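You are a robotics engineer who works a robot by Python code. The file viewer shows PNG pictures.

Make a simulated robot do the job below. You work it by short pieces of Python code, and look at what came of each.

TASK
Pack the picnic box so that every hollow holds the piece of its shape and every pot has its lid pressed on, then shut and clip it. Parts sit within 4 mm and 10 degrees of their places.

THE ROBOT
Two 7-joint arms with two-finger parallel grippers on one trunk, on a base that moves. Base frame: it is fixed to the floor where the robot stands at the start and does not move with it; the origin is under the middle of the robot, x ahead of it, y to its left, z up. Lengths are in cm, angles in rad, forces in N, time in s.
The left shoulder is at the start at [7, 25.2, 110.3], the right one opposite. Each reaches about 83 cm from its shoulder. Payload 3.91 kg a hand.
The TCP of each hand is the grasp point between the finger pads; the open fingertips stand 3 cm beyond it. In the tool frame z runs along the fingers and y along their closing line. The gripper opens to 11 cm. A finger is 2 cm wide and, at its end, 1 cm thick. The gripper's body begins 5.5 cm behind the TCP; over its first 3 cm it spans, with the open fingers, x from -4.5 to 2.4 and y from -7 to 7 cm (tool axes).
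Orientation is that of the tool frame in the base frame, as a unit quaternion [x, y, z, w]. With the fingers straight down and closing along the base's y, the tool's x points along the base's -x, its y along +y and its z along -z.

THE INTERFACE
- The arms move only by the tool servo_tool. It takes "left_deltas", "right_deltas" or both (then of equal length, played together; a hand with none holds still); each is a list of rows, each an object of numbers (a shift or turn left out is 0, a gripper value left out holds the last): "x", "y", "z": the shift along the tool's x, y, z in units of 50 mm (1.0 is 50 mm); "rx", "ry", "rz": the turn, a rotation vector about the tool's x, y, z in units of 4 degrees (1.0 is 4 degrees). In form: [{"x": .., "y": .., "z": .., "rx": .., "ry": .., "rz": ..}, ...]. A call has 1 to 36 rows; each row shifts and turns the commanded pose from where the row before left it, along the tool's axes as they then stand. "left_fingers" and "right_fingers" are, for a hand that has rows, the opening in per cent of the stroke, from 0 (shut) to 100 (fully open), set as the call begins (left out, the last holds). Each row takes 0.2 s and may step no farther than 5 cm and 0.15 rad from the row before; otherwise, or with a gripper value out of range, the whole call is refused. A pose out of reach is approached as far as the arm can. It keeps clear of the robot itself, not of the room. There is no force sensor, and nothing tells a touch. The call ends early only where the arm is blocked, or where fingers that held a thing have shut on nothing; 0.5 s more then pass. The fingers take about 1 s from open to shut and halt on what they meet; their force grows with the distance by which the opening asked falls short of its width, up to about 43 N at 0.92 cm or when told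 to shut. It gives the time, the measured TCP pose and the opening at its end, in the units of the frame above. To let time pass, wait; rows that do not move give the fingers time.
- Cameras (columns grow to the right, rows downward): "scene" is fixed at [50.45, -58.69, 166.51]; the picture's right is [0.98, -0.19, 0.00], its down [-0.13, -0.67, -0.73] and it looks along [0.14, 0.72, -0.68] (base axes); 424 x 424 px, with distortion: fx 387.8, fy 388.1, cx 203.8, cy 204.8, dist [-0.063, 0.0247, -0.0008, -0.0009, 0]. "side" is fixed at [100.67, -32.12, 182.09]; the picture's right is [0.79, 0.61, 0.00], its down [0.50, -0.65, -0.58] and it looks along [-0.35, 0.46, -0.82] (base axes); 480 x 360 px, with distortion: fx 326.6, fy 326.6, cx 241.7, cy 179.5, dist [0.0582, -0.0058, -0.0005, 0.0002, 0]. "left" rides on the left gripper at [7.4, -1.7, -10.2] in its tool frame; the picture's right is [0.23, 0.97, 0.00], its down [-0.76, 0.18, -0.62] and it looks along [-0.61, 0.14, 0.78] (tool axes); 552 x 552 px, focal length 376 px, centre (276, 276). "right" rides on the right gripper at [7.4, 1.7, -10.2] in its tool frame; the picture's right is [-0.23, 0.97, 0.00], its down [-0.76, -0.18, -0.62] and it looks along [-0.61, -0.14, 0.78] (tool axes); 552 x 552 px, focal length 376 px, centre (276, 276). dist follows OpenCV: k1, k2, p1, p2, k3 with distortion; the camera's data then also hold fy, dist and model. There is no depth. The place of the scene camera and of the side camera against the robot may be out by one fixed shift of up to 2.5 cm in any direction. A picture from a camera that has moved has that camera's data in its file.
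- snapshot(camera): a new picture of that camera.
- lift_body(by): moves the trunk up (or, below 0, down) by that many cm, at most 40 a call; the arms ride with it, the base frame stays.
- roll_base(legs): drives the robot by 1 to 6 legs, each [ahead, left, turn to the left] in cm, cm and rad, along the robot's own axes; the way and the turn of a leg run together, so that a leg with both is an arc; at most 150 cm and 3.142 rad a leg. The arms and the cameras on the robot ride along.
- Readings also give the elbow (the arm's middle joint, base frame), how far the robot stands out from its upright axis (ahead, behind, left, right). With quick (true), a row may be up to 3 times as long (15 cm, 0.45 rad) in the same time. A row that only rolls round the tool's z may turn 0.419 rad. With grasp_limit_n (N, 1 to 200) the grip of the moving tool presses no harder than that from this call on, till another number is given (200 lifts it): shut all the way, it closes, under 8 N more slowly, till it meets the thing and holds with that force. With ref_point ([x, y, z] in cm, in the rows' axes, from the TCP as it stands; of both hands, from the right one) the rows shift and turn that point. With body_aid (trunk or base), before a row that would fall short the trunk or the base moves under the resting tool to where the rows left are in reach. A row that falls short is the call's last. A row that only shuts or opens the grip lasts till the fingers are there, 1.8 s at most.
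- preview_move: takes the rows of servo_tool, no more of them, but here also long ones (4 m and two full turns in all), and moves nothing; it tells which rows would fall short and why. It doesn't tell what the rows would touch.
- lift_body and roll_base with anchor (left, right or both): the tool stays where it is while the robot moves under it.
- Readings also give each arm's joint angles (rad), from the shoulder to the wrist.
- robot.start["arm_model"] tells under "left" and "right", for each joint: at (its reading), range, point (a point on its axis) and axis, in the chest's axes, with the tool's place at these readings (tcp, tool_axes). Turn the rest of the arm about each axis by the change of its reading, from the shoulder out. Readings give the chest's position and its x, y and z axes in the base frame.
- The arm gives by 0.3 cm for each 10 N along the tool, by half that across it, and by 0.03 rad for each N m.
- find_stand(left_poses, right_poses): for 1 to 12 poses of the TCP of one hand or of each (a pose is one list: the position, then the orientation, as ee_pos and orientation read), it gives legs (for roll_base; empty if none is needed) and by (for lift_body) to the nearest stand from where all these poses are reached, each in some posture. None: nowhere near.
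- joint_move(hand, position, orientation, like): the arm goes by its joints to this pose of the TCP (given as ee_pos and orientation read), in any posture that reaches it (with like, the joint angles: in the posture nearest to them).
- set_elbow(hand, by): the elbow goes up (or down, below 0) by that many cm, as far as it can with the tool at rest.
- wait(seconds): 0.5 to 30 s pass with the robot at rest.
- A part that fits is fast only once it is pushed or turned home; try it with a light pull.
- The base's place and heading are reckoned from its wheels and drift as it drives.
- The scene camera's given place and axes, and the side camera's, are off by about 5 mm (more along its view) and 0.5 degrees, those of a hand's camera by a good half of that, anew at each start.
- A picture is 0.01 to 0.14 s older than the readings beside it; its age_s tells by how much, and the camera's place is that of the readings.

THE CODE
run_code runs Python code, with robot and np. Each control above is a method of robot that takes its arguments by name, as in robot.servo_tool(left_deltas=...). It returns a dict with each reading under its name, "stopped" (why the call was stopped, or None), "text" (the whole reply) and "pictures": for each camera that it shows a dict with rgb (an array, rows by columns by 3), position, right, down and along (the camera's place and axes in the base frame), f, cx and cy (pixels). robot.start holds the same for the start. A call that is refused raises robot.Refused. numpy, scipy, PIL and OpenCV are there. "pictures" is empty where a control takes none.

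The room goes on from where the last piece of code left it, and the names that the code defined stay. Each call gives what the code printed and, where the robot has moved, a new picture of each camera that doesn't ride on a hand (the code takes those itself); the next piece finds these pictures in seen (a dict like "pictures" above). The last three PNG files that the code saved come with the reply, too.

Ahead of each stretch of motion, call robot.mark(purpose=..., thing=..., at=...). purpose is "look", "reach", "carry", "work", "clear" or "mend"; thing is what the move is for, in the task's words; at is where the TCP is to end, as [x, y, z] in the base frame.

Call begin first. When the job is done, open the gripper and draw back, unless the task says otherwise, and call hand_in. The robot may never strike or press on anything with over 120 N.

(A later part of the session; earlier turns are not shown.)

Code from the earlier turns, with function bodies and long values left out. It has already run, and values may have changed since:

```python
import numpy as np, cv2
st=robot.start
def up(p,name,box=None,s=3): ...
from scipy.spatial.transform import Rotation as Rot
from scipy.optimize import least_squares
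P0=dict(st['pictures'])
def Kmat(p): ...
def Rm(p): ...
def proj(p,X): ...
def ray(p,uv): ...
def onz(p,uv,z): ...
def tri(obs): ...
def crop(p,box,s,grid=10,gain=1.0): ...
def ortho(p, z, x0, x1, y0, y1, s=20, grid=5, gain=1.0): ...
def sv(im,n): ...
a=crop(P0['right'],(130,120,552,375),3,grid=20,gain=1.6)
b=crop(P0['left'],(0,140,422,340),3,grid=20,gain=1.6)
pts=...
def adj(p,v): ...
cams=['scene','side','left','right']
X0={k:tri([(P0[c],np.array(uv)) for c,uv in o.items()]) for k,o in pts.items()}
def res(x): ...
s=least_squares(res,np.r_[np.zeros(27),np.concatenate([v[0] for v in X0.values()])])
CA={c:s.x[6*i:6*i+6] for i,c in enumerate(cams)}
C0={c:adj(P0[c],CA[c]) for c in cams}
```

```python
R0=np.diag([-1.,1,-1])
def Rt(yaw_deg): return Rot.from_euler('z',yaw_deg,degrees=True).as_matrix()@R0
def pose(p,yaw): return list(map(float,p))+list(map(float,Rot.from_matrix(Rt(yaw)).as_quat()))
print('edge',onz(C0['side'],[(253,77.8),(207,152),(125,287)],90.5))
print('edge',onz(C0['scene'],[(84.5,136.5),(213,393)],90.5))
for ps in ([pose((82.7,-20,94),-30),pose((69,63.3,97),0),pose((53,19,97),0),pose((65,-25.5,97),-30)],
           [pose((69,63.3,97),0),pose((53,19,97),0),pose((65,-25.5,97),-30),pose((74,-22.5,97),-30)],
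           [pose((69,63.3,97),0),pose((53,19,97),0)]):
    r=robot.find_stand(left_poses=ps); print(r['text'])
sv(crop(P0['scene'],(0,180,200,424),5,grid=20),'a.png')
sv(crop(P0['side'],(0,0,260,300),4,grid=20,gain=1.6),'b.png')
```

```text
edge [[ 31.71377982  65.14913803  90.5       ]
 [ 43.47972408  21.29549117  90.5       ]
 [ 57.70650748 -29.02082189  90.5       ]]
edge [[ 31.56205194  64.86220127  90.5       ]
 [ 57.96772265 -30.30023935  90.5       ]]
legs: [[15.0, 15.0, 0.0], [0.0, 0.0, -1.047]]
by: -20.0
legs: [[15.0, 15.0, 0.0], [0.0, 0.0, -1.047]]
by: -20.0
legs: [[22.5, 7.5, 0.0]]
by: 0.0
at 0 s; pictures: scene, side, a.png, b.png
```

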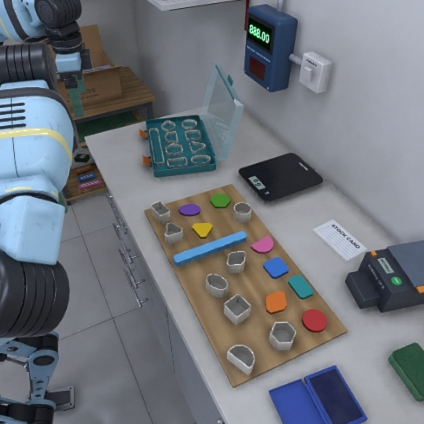

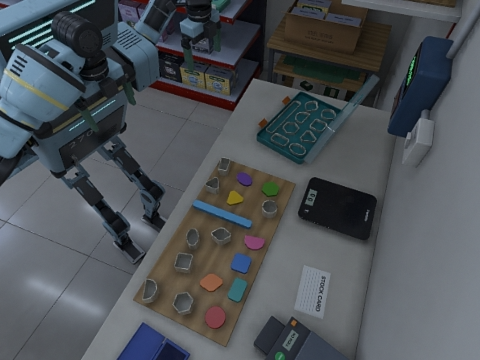

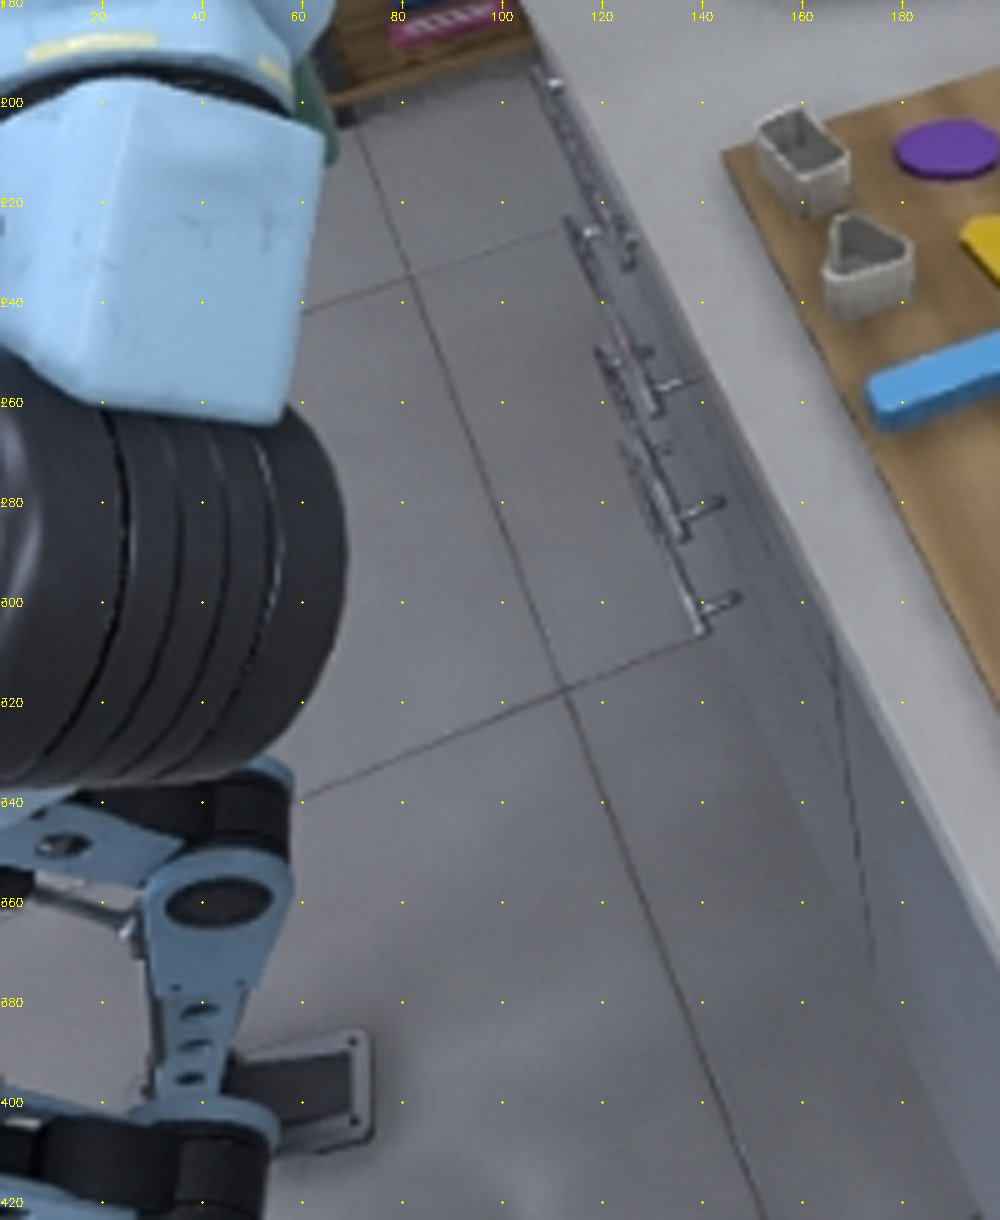

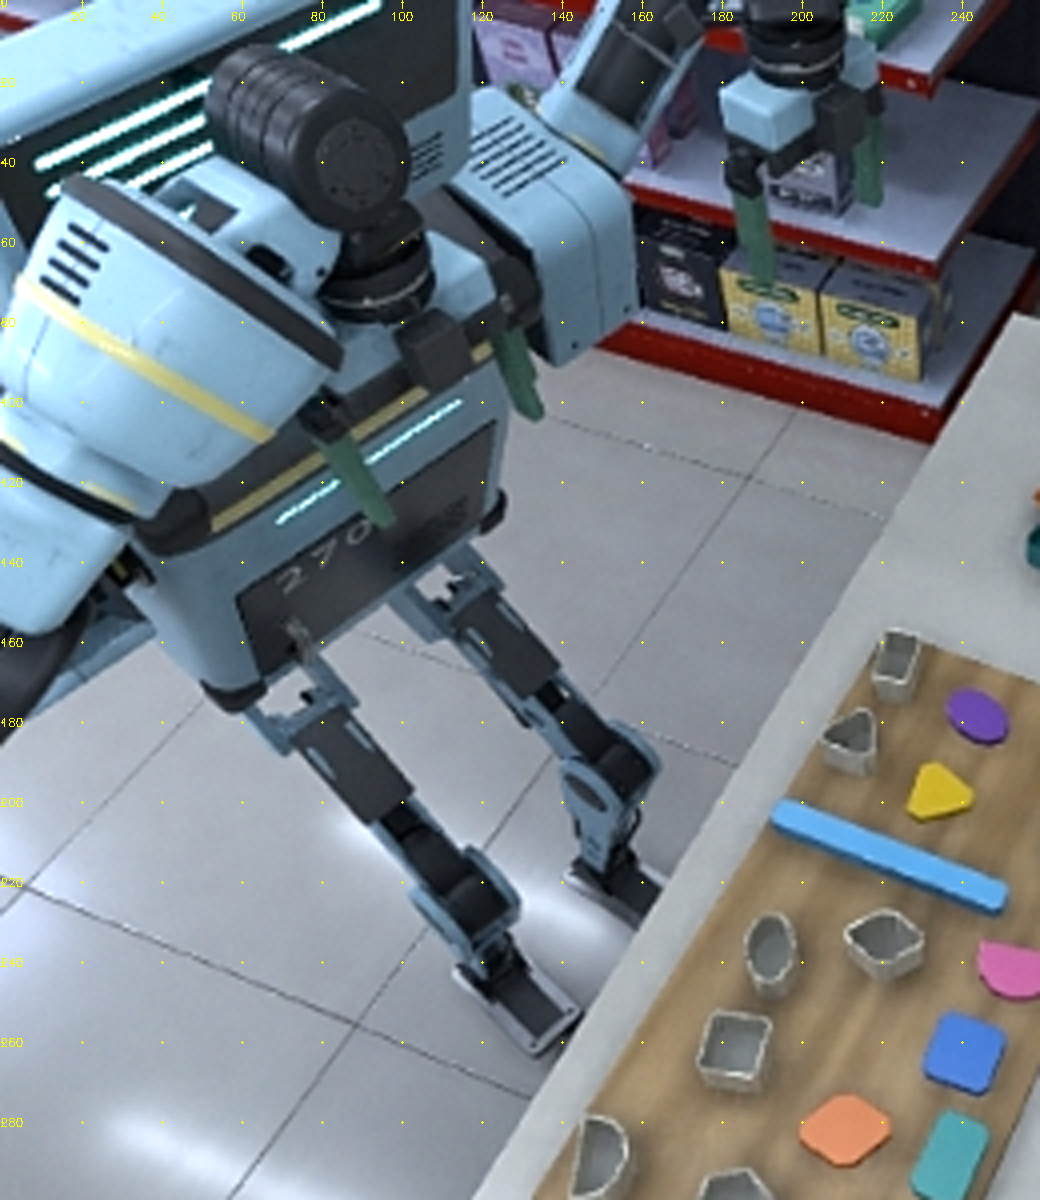

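```python
print('toe',onz(C0['side'],[(133,263),(145,253)],1.5), onz(C0['scene'],[(74,386),(74,406)],1.5))
print('kneeL',tri([(C0['side'],np.array((146,197))),(C0['scene'],np.array((43,360)))]))
print('handle',tri([(C0['left'],np.array((243,38))),(C0['scene'],np.array((140,306)))]))
print('handle',tri([(C0['left'],np.array((223,81))),(C0['scene'],np.array((125.5,233)))]))
AM=st['arm_model']
def fk(h,q,cp,cR,full=False):
    m=AM[h];T=np.eye(4);Ps=[];Ax=[]
    for i in range(7):
        a=np.array(m['axis'][i]);p=np.array(m['point'][i])
        Ps.append(T[:3,:3]@p+T[:3,3]);Ax.append(T[:3,:3]@a)
        Ri=cv2.Rodrigues(a*(q[i]-m['at'][i]))[0];Ti=np.eye(4);Ti[:3,:3]=Ri;Ti[:3,3]=p-Ri@p;T=T@Ti
    p=cp+cR@(T[:3,:3]@m['tcp']+T[:3,3]);Rr=cR@T[:3,:3]@np.array(m['tool_axes']).T
    if full: return p,Rr,cp+np.array(Ps)@cR.T,np.array(Ax)@cR.T
    return p,Rr
cp0=np.array(st['chest position']);cR0=np.array(st['chest axes']).T
print(fk('left',st['left_joint angles'],cp0,cR0,True))
def ik(h,p,Rr,cp,cR,q0,it=60,mid=0.02):
    q=np.array(q0,float);lo,hi=np.array(AM[h]['range']).T;lo=lo+.05;hi=hi-.05
    for k in range(it):
        pp,RR,Ps,Ax=fk(h,q,cp,cR,True)
        e=np.r_[(p-pp)/30,cv2.Rodrigues(Rr@RR.T)[0].ravel()]
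        J=np.vstack([np.cross(Ax,pp-Ps).T/30,Ax.T])
        if np.linalg.norm(e)<2e-3: break
        w=np.ones(7)
        for _ in range(3):
            Jw=J*w;dq=Jw.T@np.linalg.solve(Jw@Jw.T+2e-3*np.eye(6),e)
            b=((q<=lo+1e-6)&(dq<0))|((q>=hi-1e-6)&(dq>0))
            if not b.any(): break
            w[b]=0
        dq*=min(1,.3/(np.abs(dq).max()+1e-9));q=np.clip(q+dq,lo,hi)
    return q,np.linalg.norm(e)*30
def stand(x,y,hd,dz=0):
    Rz=Rot.from_euler('z',hd,degrees=True).as_matrix(); return Rz@cp0+[x,y,dz],Rz@cR0
T={'red':(82.7,-20,94.2),'teal':(83,-11,94.2),'Dpot':(64.5,-25.5,97),'hexpot':(74.2,-22.5,97),'rectpot':(53.7,19,97),'hround':(69,63.3,97),'hround_up':(69,63.3,103),'hdia':(61.5,63.3,97)}
for S in [(25,0,15),(28,-5,15),(27,-8,15),(25,-5,0),(22,0,-15),(18,5,-30),(15,15,-60)]:
    cp,cR=stand(*S); sh=cp+cR@[2,25.2,0]
    print(S,'dist to edge %.1f'%(47.85-.964*S[0]-.266*S[1]),np.round(sh,1),{k:round(np.linalg.norm(np.array(v)+[0,0,19]-sh),1) for k,v in T.items()})
m=AM['left'];print(np.linalg.norm(np.array(m['point'][3])-m['point'][1]),np.linalg.norm(np.array(m['point'][3])-m['point'][5]))
```

```text
toe [[  9.19774373 -15.10030786   1.5       ]
 [ 10.09431291  -6.91671934   1.5       ]] [[ 9.52574592 15.90150626  1.5       ]
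 [ 9.80220998  7.61577339  1.5       ]]
kneeL (array([ 9.44548137,  7.796821  , 43.34108989]), [array([-0. ,  0.1]), array([-0.1, -0.1])])
handle (array([42.49101287, 24.94809792, 39.49621439]), [array([-0.1,  0.2]), array([-0.1,  0. ])])
handle (array([42.72581983, 25.05963969, 79.89929738]), [array([-0. ,  0.4]), array([-0.1,  0.1])])
(array([ 37.80559892,  30.80546458, 123.73950537]), array([[-9.99992038e-01, -2.18521700e-03,  3.40019321e-04],
       [-2.19719523e-03,  9.99998728e-01,  1.27626663e-04],
       [-3.40599301e-04,  1.37343792e-04, -9.99993339e-01]]), array([[  6.9696    ,  18.22      , 110.2332    ],
       [  6.9696    ,  25.22      , 110.2332    ],
       [  8.47434558,  32.62221405, 116.7703301 ],
       [ 14.31984195,  48.39866511, 133.15523268],
       [ 22.4540147 ,  44.04255193, 137.6894614 ],
       [ 37.79800625,  30.79923862, 142.74163196],
       [ 37.80284568,  30.80104207, 137.2419374 ]]), array([[ 0.00000000e+00, -1.00000000e+00,  0.00000000e+00],
       [ 9.74571135e-01,  0.00000000e+00, -2.24025160e-01],
       [-1.50422921e-01, -7.41021633e-01, -6.54432014e-01],
       [ 6.06411229e-01,  4.53607303e-01, -6.53019908e-01],
       [-7.34641853e-01,  6.33879853e-01, -2.41886950e-01],
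       [-6.53170232e-01, -7.57151003e-01, -3.15374845e-04],
       [-3.40019321e-04, -1.27626663e-04,  9.99993339e-01]]))
(25, 0, 15) dist to edge 23.8 [ 25.2  26.2 110.2] {'red': np.float64(73.8), 'teal': np.float64(68.8), 'Dpot': np.float64(65.2), 'hexpot': np.float64(69.3), 'rectpot': np.float64(29.9), 'hround': np.float64(57.7), 'hround_up': np.float64(58.6), 'hdia': np.float64(52.2)}
(28, -5, 15) dist to edge 22.2 [ 28.2  21.2 110.2] {'red': np.float64(68.4), 'teal': np.float64(63.6), 'Dpot': np.float64(59.4), 'hexpot': np.float64(63.7), 'rectpot': np.float64(26.2), 'hround': np.float64(58.9), 'hround_up': np.float64(59.8), 'hdia': np.float64(54.0)}
(27, -8, 15) dist to edge 24.0 [ 27.2  18.2 110.2] {'red': np.float64(67.4), 'teal': np.float64(63.0), 'Dpot': np.float64(57.7), 'hexpot': np.float64(62.4), 'rectpot': np.float64(27.1), 'hround': np.float64(61.8), 'hround_up': np.float64(62.6), 'hdia': np.float64(57.0)}
(25, -5, 0) dist to edge 25.1 [ 32.   20.2 110.2] {'red': np.float64(64.8), 'teal': np.float64(59.9), 'Dpot': np.float64(56.4), 'hexpot': np.float64(60.3), 'rectpot': np.float64(22.5), 'hround': np.float64(57.1), 'hround_up': np.float64(58.0), 'hdia': np.float64(52.5)}
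(22, 0, -15) dist to edge 26.6 [ 35.3  22.6 110.2] {'red': np.float64(63.8), 'teal': np.float64(58.4), 'Dpot': np.float64(56.5), 'hexpot': np.float64(59.8), 'rectpot': np.float64(19.6), 'hround': np.float64(53.2), 'hround_up': np.float64(54.2), 'hdia': np.float64(48.8)}
(18, 5, -30) dist to edge 29.2 [ 36.6  23.4 110.2] {'red': np.float64(63.3), 'teal': np.float64(57.8), 'Dpot': np.float64(56.5), 'hexpot': np.float64(59.6), 'rectpot': np.float64(18.5), 'hround': np.float64(51.7), 'hround_up': np.float64(52.7), 'hdia': np.float64(47.4)}
(15, 15, -60) dist to edge 29.4 [ 40.3  21.6 110.2] {'red': np.float64(59.4), 'teal': np.float64(53.8), 'Dpot': np.float64(53.2), 'hexpot': np.float64(55.9), 'rectpot': np.float64(14.8), 'hround': np.float64(51.0), 'hround_up': np.float64(52.0), 'hdia': np.float64(47.1)}
33.41704205940436 30.86852604190877
at 0 s; pictures: none, as the robot has not moved
```

```python
seq=[('oval',(61.9,19.4,-13),(63.5,-7.6,-45),(69.1,41.2,0)),
('tri',(63.9,11.45,-8),(56.05,10.5,-47),(69,48.6,-30)),
('round',(82.7,-19.9,-35),(75.6,14.8,-10),(69.1,63.3,0)),
('rect',(82.9,-10.9,-77),(53.8,19,-65),(61.5,41.2,0)),
('sq',(79,-4.5,15),(66.5,-14.5,30),(69.1,56,0)),
('hex',(71.3,21.4,-15),(74,-22.5,-8),(61.5,48.6,30)),
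('D',(78.1,2.8,-155),(64.5,-25.6,-38),(61.5,56,90)),
('dia',(76,-13.8,40),(69.7,-1.9,35),(61.5,63.3,90))]
for S in [(20.5,-8,-15),(22.5,-9,-10)]:
    cp,cR=stand(*S);q=np.array(st['left_joint angles']);print(S,cp+cR@[2,25.2,0])
    for n,a,b,c in seq:
        for t,z in((a,94),(b,97.5),(c,97.5),(c,103)):
            q,e=ik('left',np.array([t[0],t[1],z]),Rt(t[2]),cp,cR,q,150)
            print(n,t,z,'err %.2f'%e,np.round(q,2),np.round(fk('left',q,cp,cR,True)[2][3]))
sv(np.hstack([crop(P0['left'],(0,140,160,330),4,grid=20,gain=2),crop(P0['left'],(385,210,552,400),4,grid=20,gain=2)]),'a.png')
```

```text
(20.5, -8, -15) [ 33.75953296  14.55678412 110.2332    ]
oval (61.9, 19.4, -13) 94 err 0.00 [ 0.22  1.63  0.38  2.41  1.67 -1.59  0.89] [ 46.  46. 112.]
oval (63.5, -7.6, -45) 97.5 err 0.46 [-0.87  2.52  1.57  2.09  1.75 -1.58  0.94] [ 65.  24. 115.]
oval (69.1, 41.2, 0) 97.5 err 0.02 [-0.83  1.39  1.57  1.79  1.58 -1.8   0.31] [ 40.  47. 110.]
oval (69.1, 41.2, 0) 103 err 0.04 [-0.79  1.44  1.7   1.75  1.61 -1.96  0.31] [ 41.  47. 110.]
tri (63.9, 11.45, -8) 94 err 0.00 [-0.91  1.89  1.52  2.35  1.66 -1.6   1.21] [ 54.  41. 112.]
tri (56.05, 10.5, -47) 97.5 err 3.03 [-1.03  1.93  1.83  2.46  1.85 -1.75  0.72] [ 55.  40. 111.]
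tri (69, 48.6, -30) 97.5 err 0.01 [-1.1   1.37  1.79  1.58  1.58 -1.75 -0.46] [ 39.  48. 111.]
tri (69, 48.6, -30) 103 err 0.01 [-1.05  1.42  1.92  1.53  1.55 -1.93 -0.46] [ 40.  47. 111.]
round (82.7, -19.9, -35) 94 err 20.89 [-1.1   2.52  1.73  1.44  1.49 -1.58  0.86] [ 66.  24. 109.]
round (75.6, 14.8, -10) 97.5 err 0.03 [-1.06  1.98  1.77  1.89  1.63 -1.76  0.83] [ 57.  39. 111.]
round (69.1, 63.3, 0) 97.5 err 0.01 [-1.09  1.53  1.86  0.88  1.41 -1.77 -0.49] [ 44.  46. 111.]
round (69.1, 63.3, 0) 103 err 0.04 [-0.97  1.6   2.02  0.8   1.18 -1.94 -0.55] [ 46.  46. 112.]
rect (82.9, -10.9, -77) 94 err 10.48 [-0.91  2.52  1.42  1.44  1.69 -1.47 -0.07] [ 66.  24. 114.]
rect (53.8, 19, -65) 97.5 err 4.80 [-0.98  1.54  1.79  2.46  1.89 -1.78  0.03] [ 44.  46. 111.]
rect (61.5, 41.2, 0) 97.5 err 0.00 [-1.02  1.17  1.75  2.03  1.65 -1.76  0.32] [ 32.  48. 110.]
rect (61.5, 41.2, 0) 103 err 0.01 [-0.99  1.22  1.9   1.98  1.71 -1.94  0.34] [ 34.  48. 111.]
sq (79, -4.5, 15) 94 err 0.15 [-1.    2.52  1.57  1.59  1.62 -1.6   1.49] [ 66.  24. 112.]
sq (66.5, -14.5, 30) 97.5 err 8.18 [-0.67  2.52  1.31  1.96  1.83 -1.33  2.2 ] [ 64.  24. 120.]
sq (69.1, 56, 0) 97.5 err 0.00 [-0.51  1.41  1.36  1.29  1.39 -1.86 -0.2 ] [ 41.  47. 108.]
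sq (69.1, 56, 0) 103 err 0.03 [-0.88  1.47  1.81  1.23  1.41 -1.96 -0.21] [ 42.  47. 111.]
hex (71.3, 21.4, -15) 94 err 0.01 [-0.97  1.73  1.57  2.06  1.62 -1.63  0.65] [ 50.  44. 111.]
hex (74, -22.5, -8) 97.5 err 15.47 [-0.72  2.52  1.29  1.8   1.81 -1.23  1.42] [ 65.  24. 119.]
hex (61.5, 48.6, 30) 97.5 err 0.02 [-0.65  1.16  1.53  1.81  1.49 -1.93  0.59] [ 33.  48. 106.]
hex (61.5, 48.6, 30) 103 err 0.02 [-0.97  1.2   1.88  1.76  1.61 -1.96  0.61] [ 33.  48. 110.]
D (78.1, 2.8, -155) 94 err 27.07 [-0.08  2.52 -0.07  1.88  2.81 -0.5   2.95] [ 56.  29. 131.]
D (64.5, -25.6, -38) 97.5 err 69.42 [ 2.14  2.13 -2.52  2.46  2.81  0.21  2.95] [ 26.  47. 107.]
D (61.5, 56, 90) 97.5 err 0.00 [ 1.5   2.05 -1.14  1.53  1.83 -1.48  1.37] [ 32.  47. 118.]
D (61.5, 56, 90) 103 err 0.01 [ 1.47  2.05 -0.97  1.49  1.84 -1.63  1.36] [ 32.  47. 119.]
dia (76, -13.8, 40) 94 err 0.00 [ 1.88  0.34 -1.19  1.5   1.35 -1.86  2.05] [ 67.  14. 105.]
dia (69.7, -1.9, 35) 97.5 err 0.01 [ 1.84  0.7  -1.07  1.99  1.53 -1.96  2.11] [ 65.  26. 105.]
dia (61.5, 63.3, 90) 97.5 err 0.02 [ 1.55  1.93 -1.14  1.19  1.77 -1.57  1.13] [ 35.  47. 116.]
dia (61.5, 63.3, 90) 103 err 0.02 [ 1.5   1.92 -0.93  1.13  1.71 -1.73  1.11] [ 36.  47. 117.]
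(22.5, -9, -10) [ 33.74312316  14.62659319 110.2332    ]
oval (61.9, 19.4, -13) 94 err 0.00 [ 0.1   1.81  0.43  2.41  1.72 -1.41  0.87] [ 45.  45. 117.]
oval (63.5, -7.6, -45) 97.5 err 4.54 [-0.73  2.52  1.42  2.11  1.8  -1.44  0.94] [ 64.  27. 119.]
oval (69.1, 41.2, 0) 97.5 err 0.00 [-0.6   1.48  1.34  1.79  1.58 -1.8   0.31] [ 40.  48. 110.]
oval (69.1, 41.2, 0) 103 err 0.00 [-0.53  1.53  1.42  1.75  1.62 -1.95  0.32] [ 41.  47. 111.]
tri (63.9, 11.45, -8) 94 err 0.00 [-0.69  2.    1.26  2.34  1.7  -1.49  1.2 ] [ 54.  41. 115.]
tri (56.05, 10.5, -47) 97.5 err 3.01 [-0.8   2.01  1.57  2.46  1.87 -1.64  0.69] [ 55.  40. 114.]
tri (69, 48.6, -30) 97.5 err 0.00 [-0.81  1.46  1.54  1.58  1.54 -1.79 -0.46] [ 39.  48. 110.]
tri (69, 48.6, -30) 103 err 0.01 [-0.75  1.51  1.64  1.53  1.53 -1.95 -0.46] [ 40.  47. 111.]
round (82.7, -19.9, -35) 94 err 23.58 [-0.91  2.52  1.5   1.53  1.61 -1.41  0.9 ] [ 65.  27. 114.]
round (75.6, 14.8, -10) 97.5 err 0.01 [-0.82  2.07  1.47  1.89  1.71 -1.63  0.82] [ 56.  39. 114.]
round (69.1, 63.3, 0) 97.5 err 0.01 [-0.76  1.61  1.5   0.88  1.43 -1.75 -0.49] [ 44.  47. 111.]
round (69.1, 63.3, 0) 103 err 0.02 [-0.65  1.68  1.59  0.8   1.3  -1.9  -0.53] [ 45.  46. 113.]
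rect (82.9, -10.9, -77) 94 err 14.24 [-1.1   2.52  1.75  1.51  1.5  -1.62 -0.01] [ 65.  26. 109.]
rect (53.8, 19, -65) 97.5 err 4.80 [-1.1   1.63  1.92  2.46  1.89 -1.78  0.03] [ 44.  46. 111.]
rect (61.5, 41.2, 0) 97.5 err 0.00 [-1.1   1.25  1.8   2.03  1.67 -1.73  0.32] [ 32.  48. 111.]
rect (61.5, 41.2, 0) 103 err 0.01 [-1.05  1.3   1.94  1.98  1.72 -1.91  0.34] [ 33.  48. 111.]
sq (79, -4.5, 15) 94 err 4.58 [-1.1   2.52  1.72  1.64  1.54 -1.67  1.54] [ 65.  26. 109.]
sq (66.5, -14.5, 30) 97.5 err 13.51 [-1.01  2.52  1.72  1.95  1.64 -1.62  2.32] [ 65.  26. 112.]
sq (69.1, 56, 0) 97.5 err 0.00 [-1.07  1.5   1.79  1.29  1.52 -1.76 -0.19] [ 40.  47. 111.]
sq (69.1, 56, 0) 103 err 0.01 [-0.99  1.55  1.9   1.24  1.43 -1.94 -0.21] [ 42.  47. 111.]
hex (71.3, 21.4, -15) 94 err 0.01 [-1.1   1.82  1.71  2.06  1.61 -1.66  0.65] [ 50.  44. 110.]
hex (74, -22.5, -8) 97.5 err 24.63 [-0.79  2.52  1.4   1.71  1.75 -1.36  1.6 ] [ 64.  27. 117.]
hex (61.5, 48.6, 30) 97.5 err 0.00 [-0.59  1.24  1.45  1.81  1.5  -1.92  0.6 ] [ 32.  48. 106.]
hex (61.5, 48.6, 30) 103 err 0.05 [-0.94  1.29  1.85  1.76  1.61 -1.96  0.61] [ 33.  48. 110.]
D (78.1, 2.8, -155) 94 err 27.01 [-0.15  2.52  0.03  1.89  2.81 -0.47  2.95] [ 56.  30. 130.]
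D (64.5, -25.6, -38) 97.5 err 65.85 [-1.1   2.52  1.3   2.46  2.81  1.96  2.95] [ 65.  27. 108.]
D (61.5, 56, 90) 97.5 err 0.02 [-1.1   1.26  1.78  1.54  1.58 -1.75  1.4 ] [ 32.  48. 111.]
D (61.5, 56, 90) 103 err 0.01 [-1.07  1.31  1.94  1.49  1.55 -1.92  1.4 ] [ 34.  48. 111.]
dia (76, -13.8, 40) 94 err 14.58 [-0.87  2.52  1.4   1.7   1.7  -1.41  2.23] [ 65.  27. 115.]
dia (69.7, -1.9, 35) 97.5 err 0.02 [-0.78  2.46  1.44  1.99  1.78 -1.53  2.07] [ 63.  28. 117.]
dia (61.5, 63.3, 90) 97.5 err 0.00 [-0.66  1.36  1.52  1.19  1.36 -1.85  1.13] [ 36.  48. 109.]
dia (61.5, 63.3, 90) 103 err 0.04 [-0.95  1.42  1.91  1.13  1.36 -1.96  1.11] [ 37.  48. 111.]
at 0 s; pictures: a.png
```

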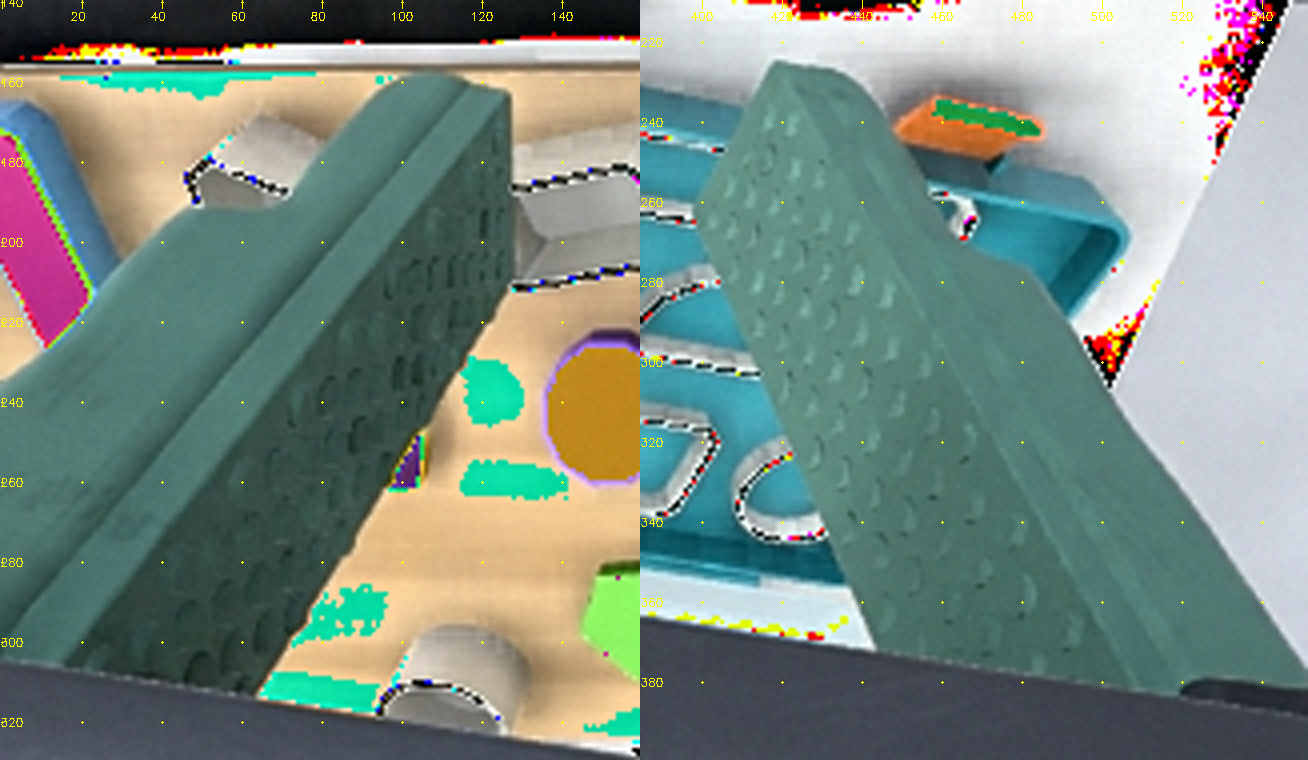

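```python
def swv(h,q,cp,cR):
    _,_,Ps,Ax=fk(h,q,cp,cR,True);s,e,w=Ps[1],Ps[3],Ps[5];a=(w-s)/np.linalg.norm(w-s)
    l=np.cross([0,0,1],a);l/=np.linalg.norm(l);u=np.cross(a,l);return np.arctan2((e-s)@u,(e-s)@l)
def ik_sw(h,p,Rr,sw,cp,cR,q0):
    q=np.array(q0,float)
    for k in range(40):
        pp,RR,Ps,Ax=fk(h,q,cp,cR,True);s0=swv(h,q,cp,cR)
        e=np.r_[(p-pp)/30,cv2.Rodrigues(Rr@RR.T)[0].ravel(),sw-s0]
        if np.linalg.norm(e)<5e-3: return q,True
        s,el,w=Ps[1],Ps[3],Ps[5];a=(w-s)/np.linalg.norm(w-s);r=(el-s)-a*((el-s)@a);t=np.cross(a,r)/(r@r)
        Js=np.zeros(7);Js[:3]=np.cross(Ax[:3],el-Ps[:3])@t;Js-= (np.r_[np.cross(Ax[:4],w-Ps[:4])@t,0,0,0])*((el-s)@a)/np.linalg.norm(w-s)
        J=np.vstack([np.cross(Ax,pp-Ps).T/30,Ax.T,Js]);dq=J.T@np.linalg.solve(J@J.T+1e-3*np.eye(7),e)
        q+=dq*min(1,.4/np.abs(dq).max())
    return q,False
lo,hi=np.array(AM['left']['range']).T
def feas(shx,shy,hd,targets):
    Rz=Rot.from_euler('z',hd,degrees=True).as_matrix();b=np.array([shx,shy,0])-Rz@[6.97,25.2,0];cp,cR=stand(b[0],b[1],hd)
    out={}
    for n,t in targets.items():
        q=np.array(st['left_joint angles']);s=''
        for sw in (70,55,40,25,10):
            q2,ok=ik_sw('left',np.array(t),Rt(hd+40),np.radians(sw),cp,cR,q)
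            if ok:q=q2
            m=np.minimum(q2-lo,hi-q2)[:6]
            s+=('.' if not ok else 'O' if m.min()>.08 else str(m.argmin()+1))
        out[n]=s
    print((shx,shy,hd),np.round(b,1),out)
TT={}
for n,a,b,c in seq: TT[n+'L']=(a[0],a[1],94);TT[n+'P']=(b[0],b[1],98);TT[n+'H']=(c[0],c[1],100)
TT['barH']=(55.8,52.3,96)
for S in [(27,13,-45),(27,13,-55),(33.5,14,-50),(33.5,14,-60)]: feas(*S,TT)
```

```text
(27, 13, -45) [4.3 0.1 0. ] {'ovalL': '2OOOO', 'ovalP': '22OOO', 'ovalH': 'OOOOO', 'triL': '2OOOO', 'triP': '22OOO', 'triH': 'OOOOO', 'roundL': '.....', 'roundP': 'OOOOO', 'roundH': '.....', 'rectL': '22OOO', 'rectP': '222OO', 'rectH': '22OOO', 'sqL': '2OOOO', 'sqP': '22OOO', 'sqH': '5OOOO', 'hexL': 'OOOOO', 'hexP': '22222', 'hexH': 'OOOOO', 'DL': '2OOOO', 'DP': '22222', 'DH': 'OOOOO', 'diaL': '22OOO', 'diaP': '2OOOO', 'diaH': '5OOOO', 'barH': 'O2222'}
(27, 13, -55) [2.4 4.3 0. ] {'ovalL': '2OOOO', 'ovalP': '2OOOO', 'ovalH': 'OOOOO', 'triL': '2OOOO', 'triP': '22OOO', 'triH': 'OOOOO', 'roundL': '.....', 'roundP': 'OOOOO', 'roundH': '.....', 'rectL': '2OOOO', 'rectP': '222OO', 'rectH': '22222', 'sqL': 'OOOOO', 'sqP': '22OOO', 'sqH': 'OOOOO', 'hexL': 'OOOOO', 'hexP': '222OO', 'hexH': '22222', 'DL': 'OOOOO', 'DP': '222OO', 'DH': 'OOOOO', 'diaL': '2OOOO', 'diaP': '2OOOO', 'diaH': '5OOOO', 'barH': '22222'}
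(33.5, 14, -50) [9.7 3.1 0. ] {'ovalL': '22OOO', 'ovalP': '22OOO', 'ovalH': '222OO', 'triL': '2OOOO', 'triP': '24444', 'triH': '22OOO', 'roundL': '222OO', 'roundP': '2OOOO', 'roundH': '5OOOO', 'rectL': '2OOOO', 'rectP': '22444', 'rectH': '22222', 'sqL': '2OOOO', 'sqP': '22OOO', 'sqH': 'OOOOO', 'hexL': '2OOOO', 'hexP': '222OO', 'hexH': '22222', 'DL': '2OOOO', 'DP': '2222O', 'DH': '22222', 'diaL': '22OOO', 'diaP': '2OOOO', 'diaH': 'OOO22', 'barH': '22222'}
(33.5, 14, -60) [8.2 7.4 0. ] {'ovalL': '222OO', 'ovalP': '22OOO', 'ovalH': '22222', 'triL': '2OOOO', 'triP': '22444', 'triH': '22222', 'roundL': '22OOO', 'roundP': '2OOOO', 'roundH': '5OOOO', 'rectL': '2OOOO', 'rectP': '22244', 'rectH': '22222', 'sqL': '2OOOO', 'sqP': '22OOO', 'sqH': 'O2222', 'hexL': '2OOOO', 'hexP': '22OOO', 'hexH': '22222', 'DL': 'OOOOO', 'DP': '222OO', 'DH': '22222', 'diaL': '2OOOO', 'diaP': '2OOOO', 'diaH': '22222', 'barH': '22222'}
at 0 s; pictures: none, as the robot has not moved
```

```python
print('shelf base',onz(C0['side'],[(150,88),(233,110),(258,72)],0))
print('bench corner',tri([(C0['scene'],np.array((154,97))),(C0['side'],np.array((383,67)))]))
print('bench',onz(C0['side'],[(268,43)],80))
print('lid top corners',tri([(C0['scene'],np.array((243,105.5))),(C0['side'],np.array((334,131.5)))]),tri([(C0['scene'],np.array((229.5,77.5))),(C0['side'],np.array((358.5,99.5)))]))
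ps=[pose((82.7,-20,94),-30),pose((69,63.3,99),0),pose((65,-25.5,97),-30),pose((61.5,41.2,99),0),pose((61.5,63.3,99),90)]
print(robot.find_stand(right_poses=ps)['text'])
print(robot.find_stand(right_poses=ps+[pose((53.8,19,98),-65)])['text'])
print(robot.preview_move(right_deltas=[{'x':-5,'z':5}])['text'])
```

```text
shelf base [[-9.65166023e+01  9.65449660e+01 -2.84217094e-14]
 [-2.51221059e+01  1.18799300e+02  0.00000000e+00]
 [-3.74378920e+01  1.69408741e+02  0.00000000e+00]]
bench corner (array([ 62.64896364, 158.60876085,  54.6955336 ]), [array([-0.2, -0.3]), array([-0. ,  0.4])])
bench [ 13.09620958 103.97526389  80.        ]
lid top corners (array([ 81.00390795,  37.37994079, 112.06204959]), [array([0.2, 0.3]), array([-0. , -0.3])]) (array([ 80.75848892,  52.26992442, 113.61091419]), [array([0.4, 0.6]), array([-0. , -0.7])])
legs: [[22.5, 7.5, 0.0], [0.0, 0.0, 1.571]]
by: 0.0
legs: None
by: None
every row is in reach
at 0 s; pictures: scene, side
```

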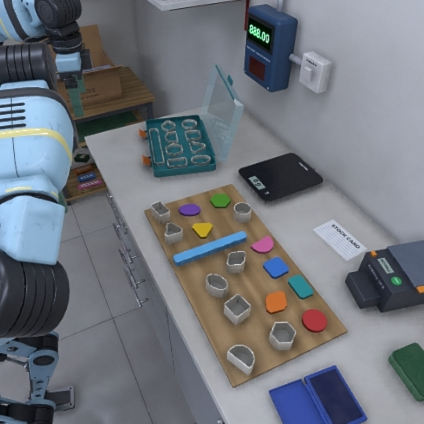

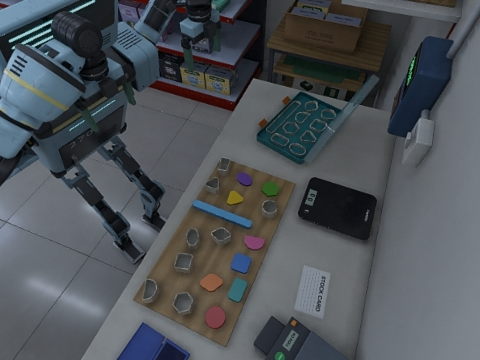

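```python
def feasR(shx,shy,shz,pitch,hd,targets,verbose=False):
    cR=Rot.from_euler('ZY',[np.radians(hd),pitch]).as_matrix();cp=np.array([shx,shy,shz])-cR@[2,-25.2,0]
    out={}
    for n,t in targets.items():
        q=np.array([1.0+pitch,.7,-.9,1.5,-1.7,1.6,-1.]);s=''
        for sw in (-40,-30,-20,-10,0,15):
            # swivel measured from the right side, up positive
            def f(q):
                pp,RR,Ps,Ax=fk('right',q,cp,cR,True);S,e,w=Ps[1],Ps[3],Ps[5];a=(w-S)/np.linalg.norm(w-S);l=np.cross([0,0,1],a);l/=np.linalg.norm(l);u=np.cross(a,l)
                return np.r_[(pp-t)/30,RR[:2,2],RR[2,2]+1,np.arctan2((e-S)@u,-(e-S)@l)-np.radians(sw),q[6]+1]
            r=least_squares(f,q,method='lm',max_nfev=200);q2=r.x;ok=r.cost<1e-5
            if ok:q=q2
            m=np.minimum(q2-lo,hi-q2)[:6]
            s+=('.' if not ok else 'O' if m.min()>.08 else str(m.argmin()+1))
            if verbose and sw==-20: print(n,np.round(q2,2),np.round(fk('right',q2,cp,cR,True)[2][3]))
        out[n]=s
    print((shx,shy,shz,pitch,hd),np.round(cp,1),out)
feasR(28,13,120,.25,30,TT,True)
feasR(31.5,14,120,.25,30,TT)
feasR(28,13,110.2,.516,30,TT)
feasR(28,13,110.2,.516,15,TT)
```

```text
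ovalL [ 0.65  1.13 -0.43  2.17 -1.9   1.8  -1.  ] [ 50.  -8. 107.]
ovalP [-0.6   1.07  1.07  1.94 -1.82  1.83 -1.  ] [ 35. -18. 110.]
ovalH [ 1.52  0.61 -1.14  1.55 -1.83  1.81 -1.  ] [ 61.  12. 113.]
triL [ 0.19  1.17  0.08  2.12 -1.9   1.79 -1.  ] [ 45. -13. 107.]
triP [-0.18  1.17  0.52  2.42 -1.78  1.87 -1.  ] [ 41. -15. 108.]
triH [ 1.58  0.4  -1.2   1.32 -1.86  1.78 -1.  ] [ 60.  20. 114.]
roundL [ 1.42  1.17 -0.87  0.29 -1.93  1.51 -1.  ] [ 56.  -5. 116.]
roundP [ 1.05  1.15 -0.64  1.66 -1.85  1.79 -1.  ] [ 54.  -6. 111.]
roundH [ 1.81 -0.27 -1.65  0.19 -1.5   1.54 -1.  ] [ 49.  39. 119.]
rectL [ 0.96  1.24 -0.46  0.9  -1.93  1.62 -1.  ] [ 52.  -9. 113.]
rectP [ 0.54  1.19 -0.28  2.48 -1.77  1.88 -1.  ] [ 49. -10. 108.]
rectH [ 1.47  0.64 -1.14  1.83 -1.79  1.84 -1.  ] [ 60.  11. 111.]
sqL [ 0.55  1.25 -0.1   1.31 -1.92  1.69 -1.  ] [ 49. -11. 110.]
sqP [-0.6   1.12  1.11  1.67 -1.85  1.79 -1.  ] [ 36. -18. 111.]
sqH [ 1.65  0.15 -1.24  0.97 -1.89  1.72 -1.  ] [ 58.  28. 115.]
hexL [ 1.02  1.05 -0.73  1.79 -1.91  1.75 -1.  ] [ 54.  -4. 108.]
hexP [-0.18  1.34  0.72  1.07 -1.9   1.71 -1.  ] [ 44. -16. 114.]
hexH [ 1.54  0.43 -1.21  1.6  -1.82  1.81 -1.  ] [ 60.  18. 112.]
DL [ 0.67  1.21 -0.26  1.47 -1.92  1.71 -1.  ] [ 50. -10. 110.]
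DP [-0.73  1.1   1.28  1.38 -1.87  1.75 -1.  ] [ 35. -19. 112.]
DH [ 1.6   0.21 -1.25  1.31 -1.86  1.77 -1.  ] [ 58.  26. 114.]
diaL [ 0.09  1.27  0.39  1.25 -1.93  1.68 -1.  ] [ 45. -14. 111.]
diaP [-0.16  1.24  0.61  1.81 -1.84  1.81 -1.  ] [ 43. -15. 110.]
diaH [ 1.66 -0.06 -1.27  0.88 -1.89  1.71 -1.  ] [ 54.  34. 116.]
barH [ 1.49  0.32 -1.28  1.63 -1.88  1.76 -1.  ] [ 59.  22. 110.]
(28, 13, 120, 0.25, 30) [ 13.7  33.9 120.5] {'ovalL': '66OOOO', 'ovalP': '66OO11', 'ovalH': '66OOOO', 'triL': '66OOOO', 'triP': '66OOO1', 'triH': '6OOOOO', 'roundL': 'OOOOOO', 'roundP': '6OOOOO', 'roundH': '......', 'rectL': 'OOOOOO', 'rectP': '664443', 'rectH': '66OOOO', 'sqL': 'OOOOOO', 'sqP': '6OOO11', 'sqH': 'OOOOOO', 'hexL': '6OOOOO', 'hexP': 'OOOOO1', 'hexH': '66OOOO', 'DL': 'OOOOOO', 'DP': '.OOO11', 'DH': '6OOOOO', 'diaL': 'OOOOOO', 'diaP': '66OOO1', 'diaH': 'OOOOOO', 'barH': '6OOOOO'}
(31.5, 14, 120, 0.25, 30) [ 17.2  34.9 120.5] {'ovalL': '66OOOO', 'ovalP': '66OO11', 'ovalH': '66OOOO', 'triL': '66OOO1', 'triP': '664441', 'triH': '6OOOOO', 'roundL': 'OOOOOO', 'roundP': '66OOOO', 'roundH': 'OOOOOO', 'rectL': 'OOOOOO', 'rectP': '644444', 'rectH': '66OOOO', 'sqL': 'OOOOOO', 'sqP': '66OO11', 'sqH': '6OOOOO', 'hexL': '6OOOOO', 'hexP': 'OOOO11', 'hexH': '66OOOO', 'DL': '6OOOOO', 'DP': '6OOO11', 'DH': '6OOOOO', 'diaL': 'OOOOO1', 'diaP': '66OO11', 'diaH': 'OOOOOO', 'barH': '6OOOOO'}
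(28, 13, 110.2, 0.516, 30) [ 13.9  34.  111.2] {'ovalL': '66OOO1', 'ovalP': '666O11', 'ovalH': '666OOO', 'triL': '66OOOO', 'triP': '666O11', 'triH': '66OOOO', 'roundL': 'OOOOOO', 'roundP': '66OOOO', 'roundH': '......', 'rectL': 'OOOOOO', 'rectP': '666441', 'rectH': '666OOO', 'sqL': '66OOO3', 'sqP': '666O11', 'sqH': '66OOOO', 'hexL': '66OOOO', 'hexP': '66O111', 'hexH': '666OOO', 'DL': '66OOO3', 'DP': '..OO11', 'DH': '66OOOO', 'diaL': '6OOO11', 'diaP': '666O11', 'diaH': '6OOOOO', 'barH': '66OOOO'}
(28, 13, 110.2, 0.516, 15) [ 19.8  36.9 111.2] {'ovalL': '66OOOO', 'ovalP': '666O11', 'ovalH': '666OOO', 'triL': '66OOO1', 'triP': '666O11', 'triH': '66OOOO', 'roundL': 'OOOOOO', 'roundP': '66OOOO', 'roundH': '......', 'rectL': 'OOOOOO', 'rectP': '666444', 'rectH': '666OOO', 'sqL': '66OOOO', 'sqP': '666O11', 'sqH': '66OOOO', 'hexL': '66OOOO', 'hexP': '66OOO3', 'hexH': '666OOO', 'DL': '66OOOO', 'DP': '66OO11', 'DH': '66OOOO', 'diaL': '6OOOO3', 'diaP': '666OO1', 'diaH': '2222OO', 'barH': '66OOOO'}
at 0 s; pictures: none, as the robot has not moved
```

```python
a=crop(P0['scene'],(130,0,290,50),8);b=crop(P0['side'],(320,0,480,50),8,gain=1.6)
sv(np.vstack([a,b]),'a.png')
```

```text
at 0 s; pictures: a.png
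```

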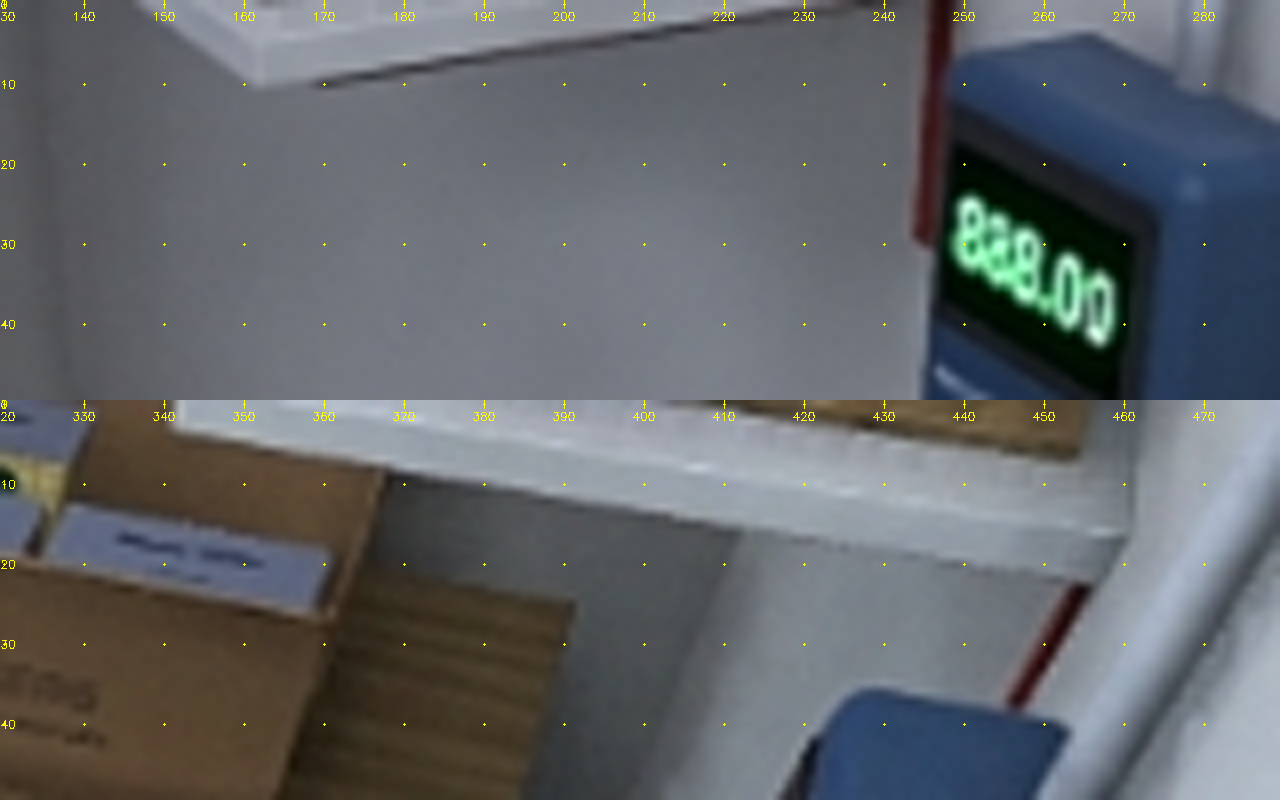

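```python
X,e=tri([(C0['scene'],np.array((162,10.5))),(C0['side'],np.array((341.5,3.5)))]);print(X,e)
print(onz(C0['side'],[(456,22.5)],X[2]),onz(C0['scene'],[(146,0)],X[2]))
robot.mark(purpose='reach',thing='pieces on the board',at=[36.5,-2.4,135])
S=robot.lift_body(by=10);print(S['text'])
```

```text
[ 62.44114282  66.51927957 130.51219015] [array([-0.1, -0.1]), array([-0. ,  0.1])]
[ 92.6751748   75.40320727 130.51219015] [ 58.63142667  78.5864838  130.51219015]
time: 1.8
left_ee_pos: [38.1, 30.76, 133.74]
left_orientation: [-0.001, 1.0, 0.001, 0.0]
left_grip_width: 11.02
left_joint angles: [0.106, 2.428, 0.653, 1.702, 2.449, -1.7, 0.576]
left_elbow: [11.52, 45.45, 146.39]
right_ee_pos: [36.54, -2.38, 134.6]
right_orientation: [-0.001, 1.0, 0.002, -0.002]
right_grip_width: 10.99
right_joint angles: [2.433, 0.206, -1.241, 1.475, -1.021, 2.007, -1.656]
right_elbow: [31.96, -29.31, 139.41]
trunk travel left (down, up): [-46.7, 4.7]
robot x, y, heading: [0.51, -0.27, 0.007]
stands out: [43.2, 28.0, 53.8, 36.4]
chest position: [2.11, 0.0, 121.81]
chest axes: [[0.9515, -0.0001, -0.3076], [0.0, 1.0, -0.0001], [0.3076, 0.0001, 0.9515]]
at 2 s; pictures: scene, side
```

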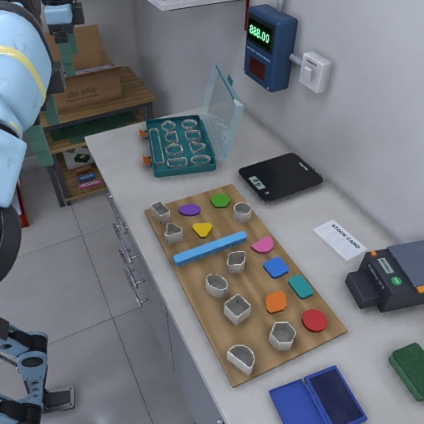

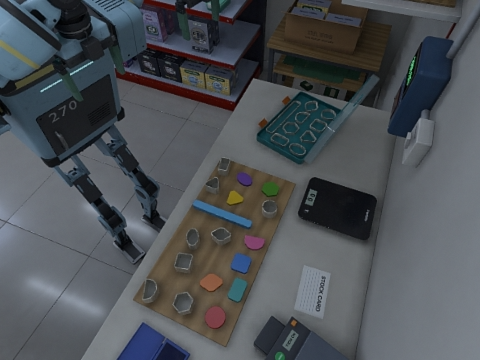

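```python
V=[]  # all right-camera views with the tool pose
def snap(h='right'):
    p=robot.snapshot(camera=h)['pictures'][h]
    p['tcp']=np.array(S[h+'_ee_pos']);p['q']=np.array(S[h+'_orientation']);p['w']=S[h+'_grip_width'];p['h']=h
    V.append(p);return p
P1={'left':snap('left'),'right':snap('right'),'scene':seen['scene'],'side':seen['side']}
robot.mark(purpose='reach',thing='pieces on the board',at=[47.8,45.9,134.6])
S=robot.roll_base(legs=[[20.6,29.1,0.436]]);print(S['text'])
P2={'left':snap('left'),'right':snap('right')}
sv(np.hstack([P2['left']['rgb'],P2['right']['rgb']]),'a.png')
```

```text
time: 5.3
left_ee_pos: [34.78, 75.52, 133.8]
left_orientation: [-0.213, 0.977, 0.0, 0.001]
left_grip_width: 11.02
left_joint angles: [0.11, 2.426, 0.653, 1.702, 2.45, -1.7, 0.578]
left_elbow: [4.69, 77.95, 146.29]
right_ee_pos: [47.36, 44.77, 134.78]
right_orientation: [-0.214, 0.977, 0.001, 0.0]
right_grip_width: 10.99
right_joint angles: [2.435, 0.206, -1.241, 1.475, -1.021, 2.009, -1.656]
right_elbow: [54.09, 18.45, 139.54]
trunk travel left (down, up): [-46.6, 4.8]
robot x, y, heading: [13.73, 31.73, 0.429]
stands out: [43.0, 28.0, 53.8, 36.3]
chest position: [14.94, 32.68, 121.8]
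chest axes: [[0.8655, 0.3959, -0.3068], [-0.4161, 0.9093, -0.0003], [0.2789, 0.1279, 0.9518]]
at 5 s; pictures: scene, side, a.png
```

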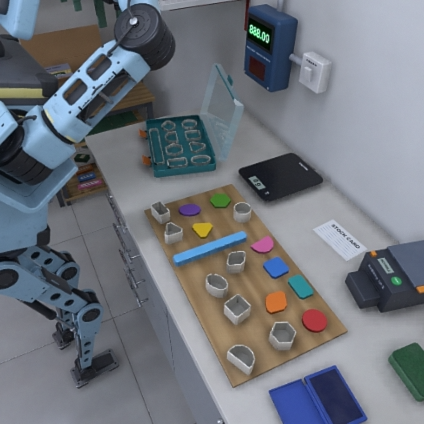

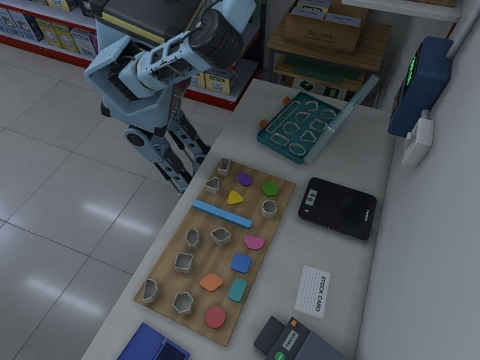

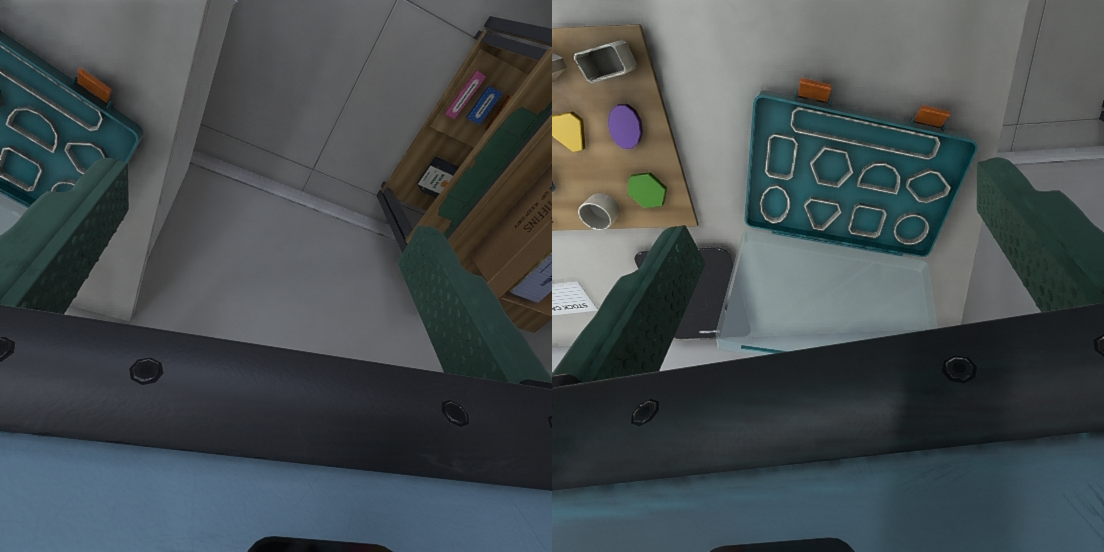

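```python
from scipy.spatial.transform import Slerp
from scipy.ndimage import gaussian_filter1d
def cur(h='right'): return np.array(S[h+'_ee_pos']),Rot.from_quat(S[h+'_orientation']).as_matrix()
def yaw_of(Rr): return np.degrees(np.arctan2(-Rr[0,1],Rr[1,1]))
def toR(o): return Rt(o) if np.isscalar(o) else np.asarray(o)
def plan(wps,h='right',step=4.0,rstep=0.13,rnd=1.2,start=None,n=None,ease=True):
    p0,Rr=start if start is not None else cur(h)
    Ps=np.array([p0]+[w[0] for w in wps],float);Rs=Rot.from_matrix([Rr]+[toR(w[1]) for w in wps])
    d=np.maximum(np.maximum(np.linalg.norm(np.diff(Ps,axis=0),axis=1)/step,(Rs[:-1].inv()*Rs[1:]).magnitude()/rstep),1e-3)
    t=np.r_[0,np.cumsum(d)];N=600;tt=np.linspace(0,t[-1],N)
    Pd=np.stack([np.interp(tt,t,Ps[:,i]) for i in range(3)],1)
    if len(wps)>1 and rnd>0:
        ext=np.vstack([2*Pd[0]-Pd[:0:-1],Pd,2*Pd[-1]-Pd[-2::-1]])
        Pd=gaussian_filter1d(ext,min(rnd/step/t[-1]*N,N/5),axis=0)[N-1:2*N-1]
    if n is None: n=int(np.ceil(t[-1]+(1.0 if ease and t[-1]>1 else 0)))
    w=np.ones(n)
    if ease and n>2: w[0]=.55;w[-1]=.45
    u=np.clip(np.cumsum(w)/w.sum()*t[-1],0,t[-1])
    P=np.stack([np.interp(u,tt,Pd[:,i]) for i in range(3)],1);P[-1]=Ps[-1];RR=Slerp(t,Rs)(u).as_matrix()
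    return to_rows(P,RR,p0,Rr)
def to_rows(P,RR,p,Rr):
    rows=[]
    for pn,Rn in zip(P,RR):
        s=Rr.T@(pn-p)/5;r=np.degrees(Rot.from_matrix(Rr.T@Rn).as_rotvec())/4
        rows.append(dict(zip(('x','y','z','rx','ry','rz'),map(float,np.r_[s,r]))));p,Rr=pn,Rn
    return rows
def show(h='right'):
    p,Rr=cur(h);print('t',S['time'],h,p,'yaw %.2f'%yaw_of(Rr),'tilt',np.round(np.degrees(Rr[:2,2]),2),'w',S[h+'_grip_width'],'elb',S[h+'_elbow'],'q',S[h+'_joint angles'],'chest',S['chest position'],'STOP' if S['stopped'] else '',S['stopped'] or '')
def go(wps,h='right',w=None,lim=None,**k):
    global S
    a={h+'_deltas':plan(wps,h,**k)}
    if w is not None:a[h+'_fingers']=float(np.clip(w/11*100,0,100))
    if lim is not None:a['grasp_limit_n']=lim
    S=robot.servo_tool(**a);show(h);return S
def pv(wps,h='right',**k): print(robot.preview_move(**{h+'_deltas':plan(wps,h,**k)})['text'])
pv([((55,20,112),15),((64.7,4.2,101),13.3),((64.7,4.2,95),13.3)])
pv([((55,20,112),15),((64.7,4.2,95),13.3),((64.7,4.2,102),13.3),((55.8,52.3,102),90),((55.8,52.3,95),90)],step=10,rstep=.4)
sv(ortho(P2['right'],92.35,46,82,8,72,20,gain=1.6),'a.png')
```

```text
every row is in reach
every row is in reach
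at 5 s; pictures: scene, side, a.png
```

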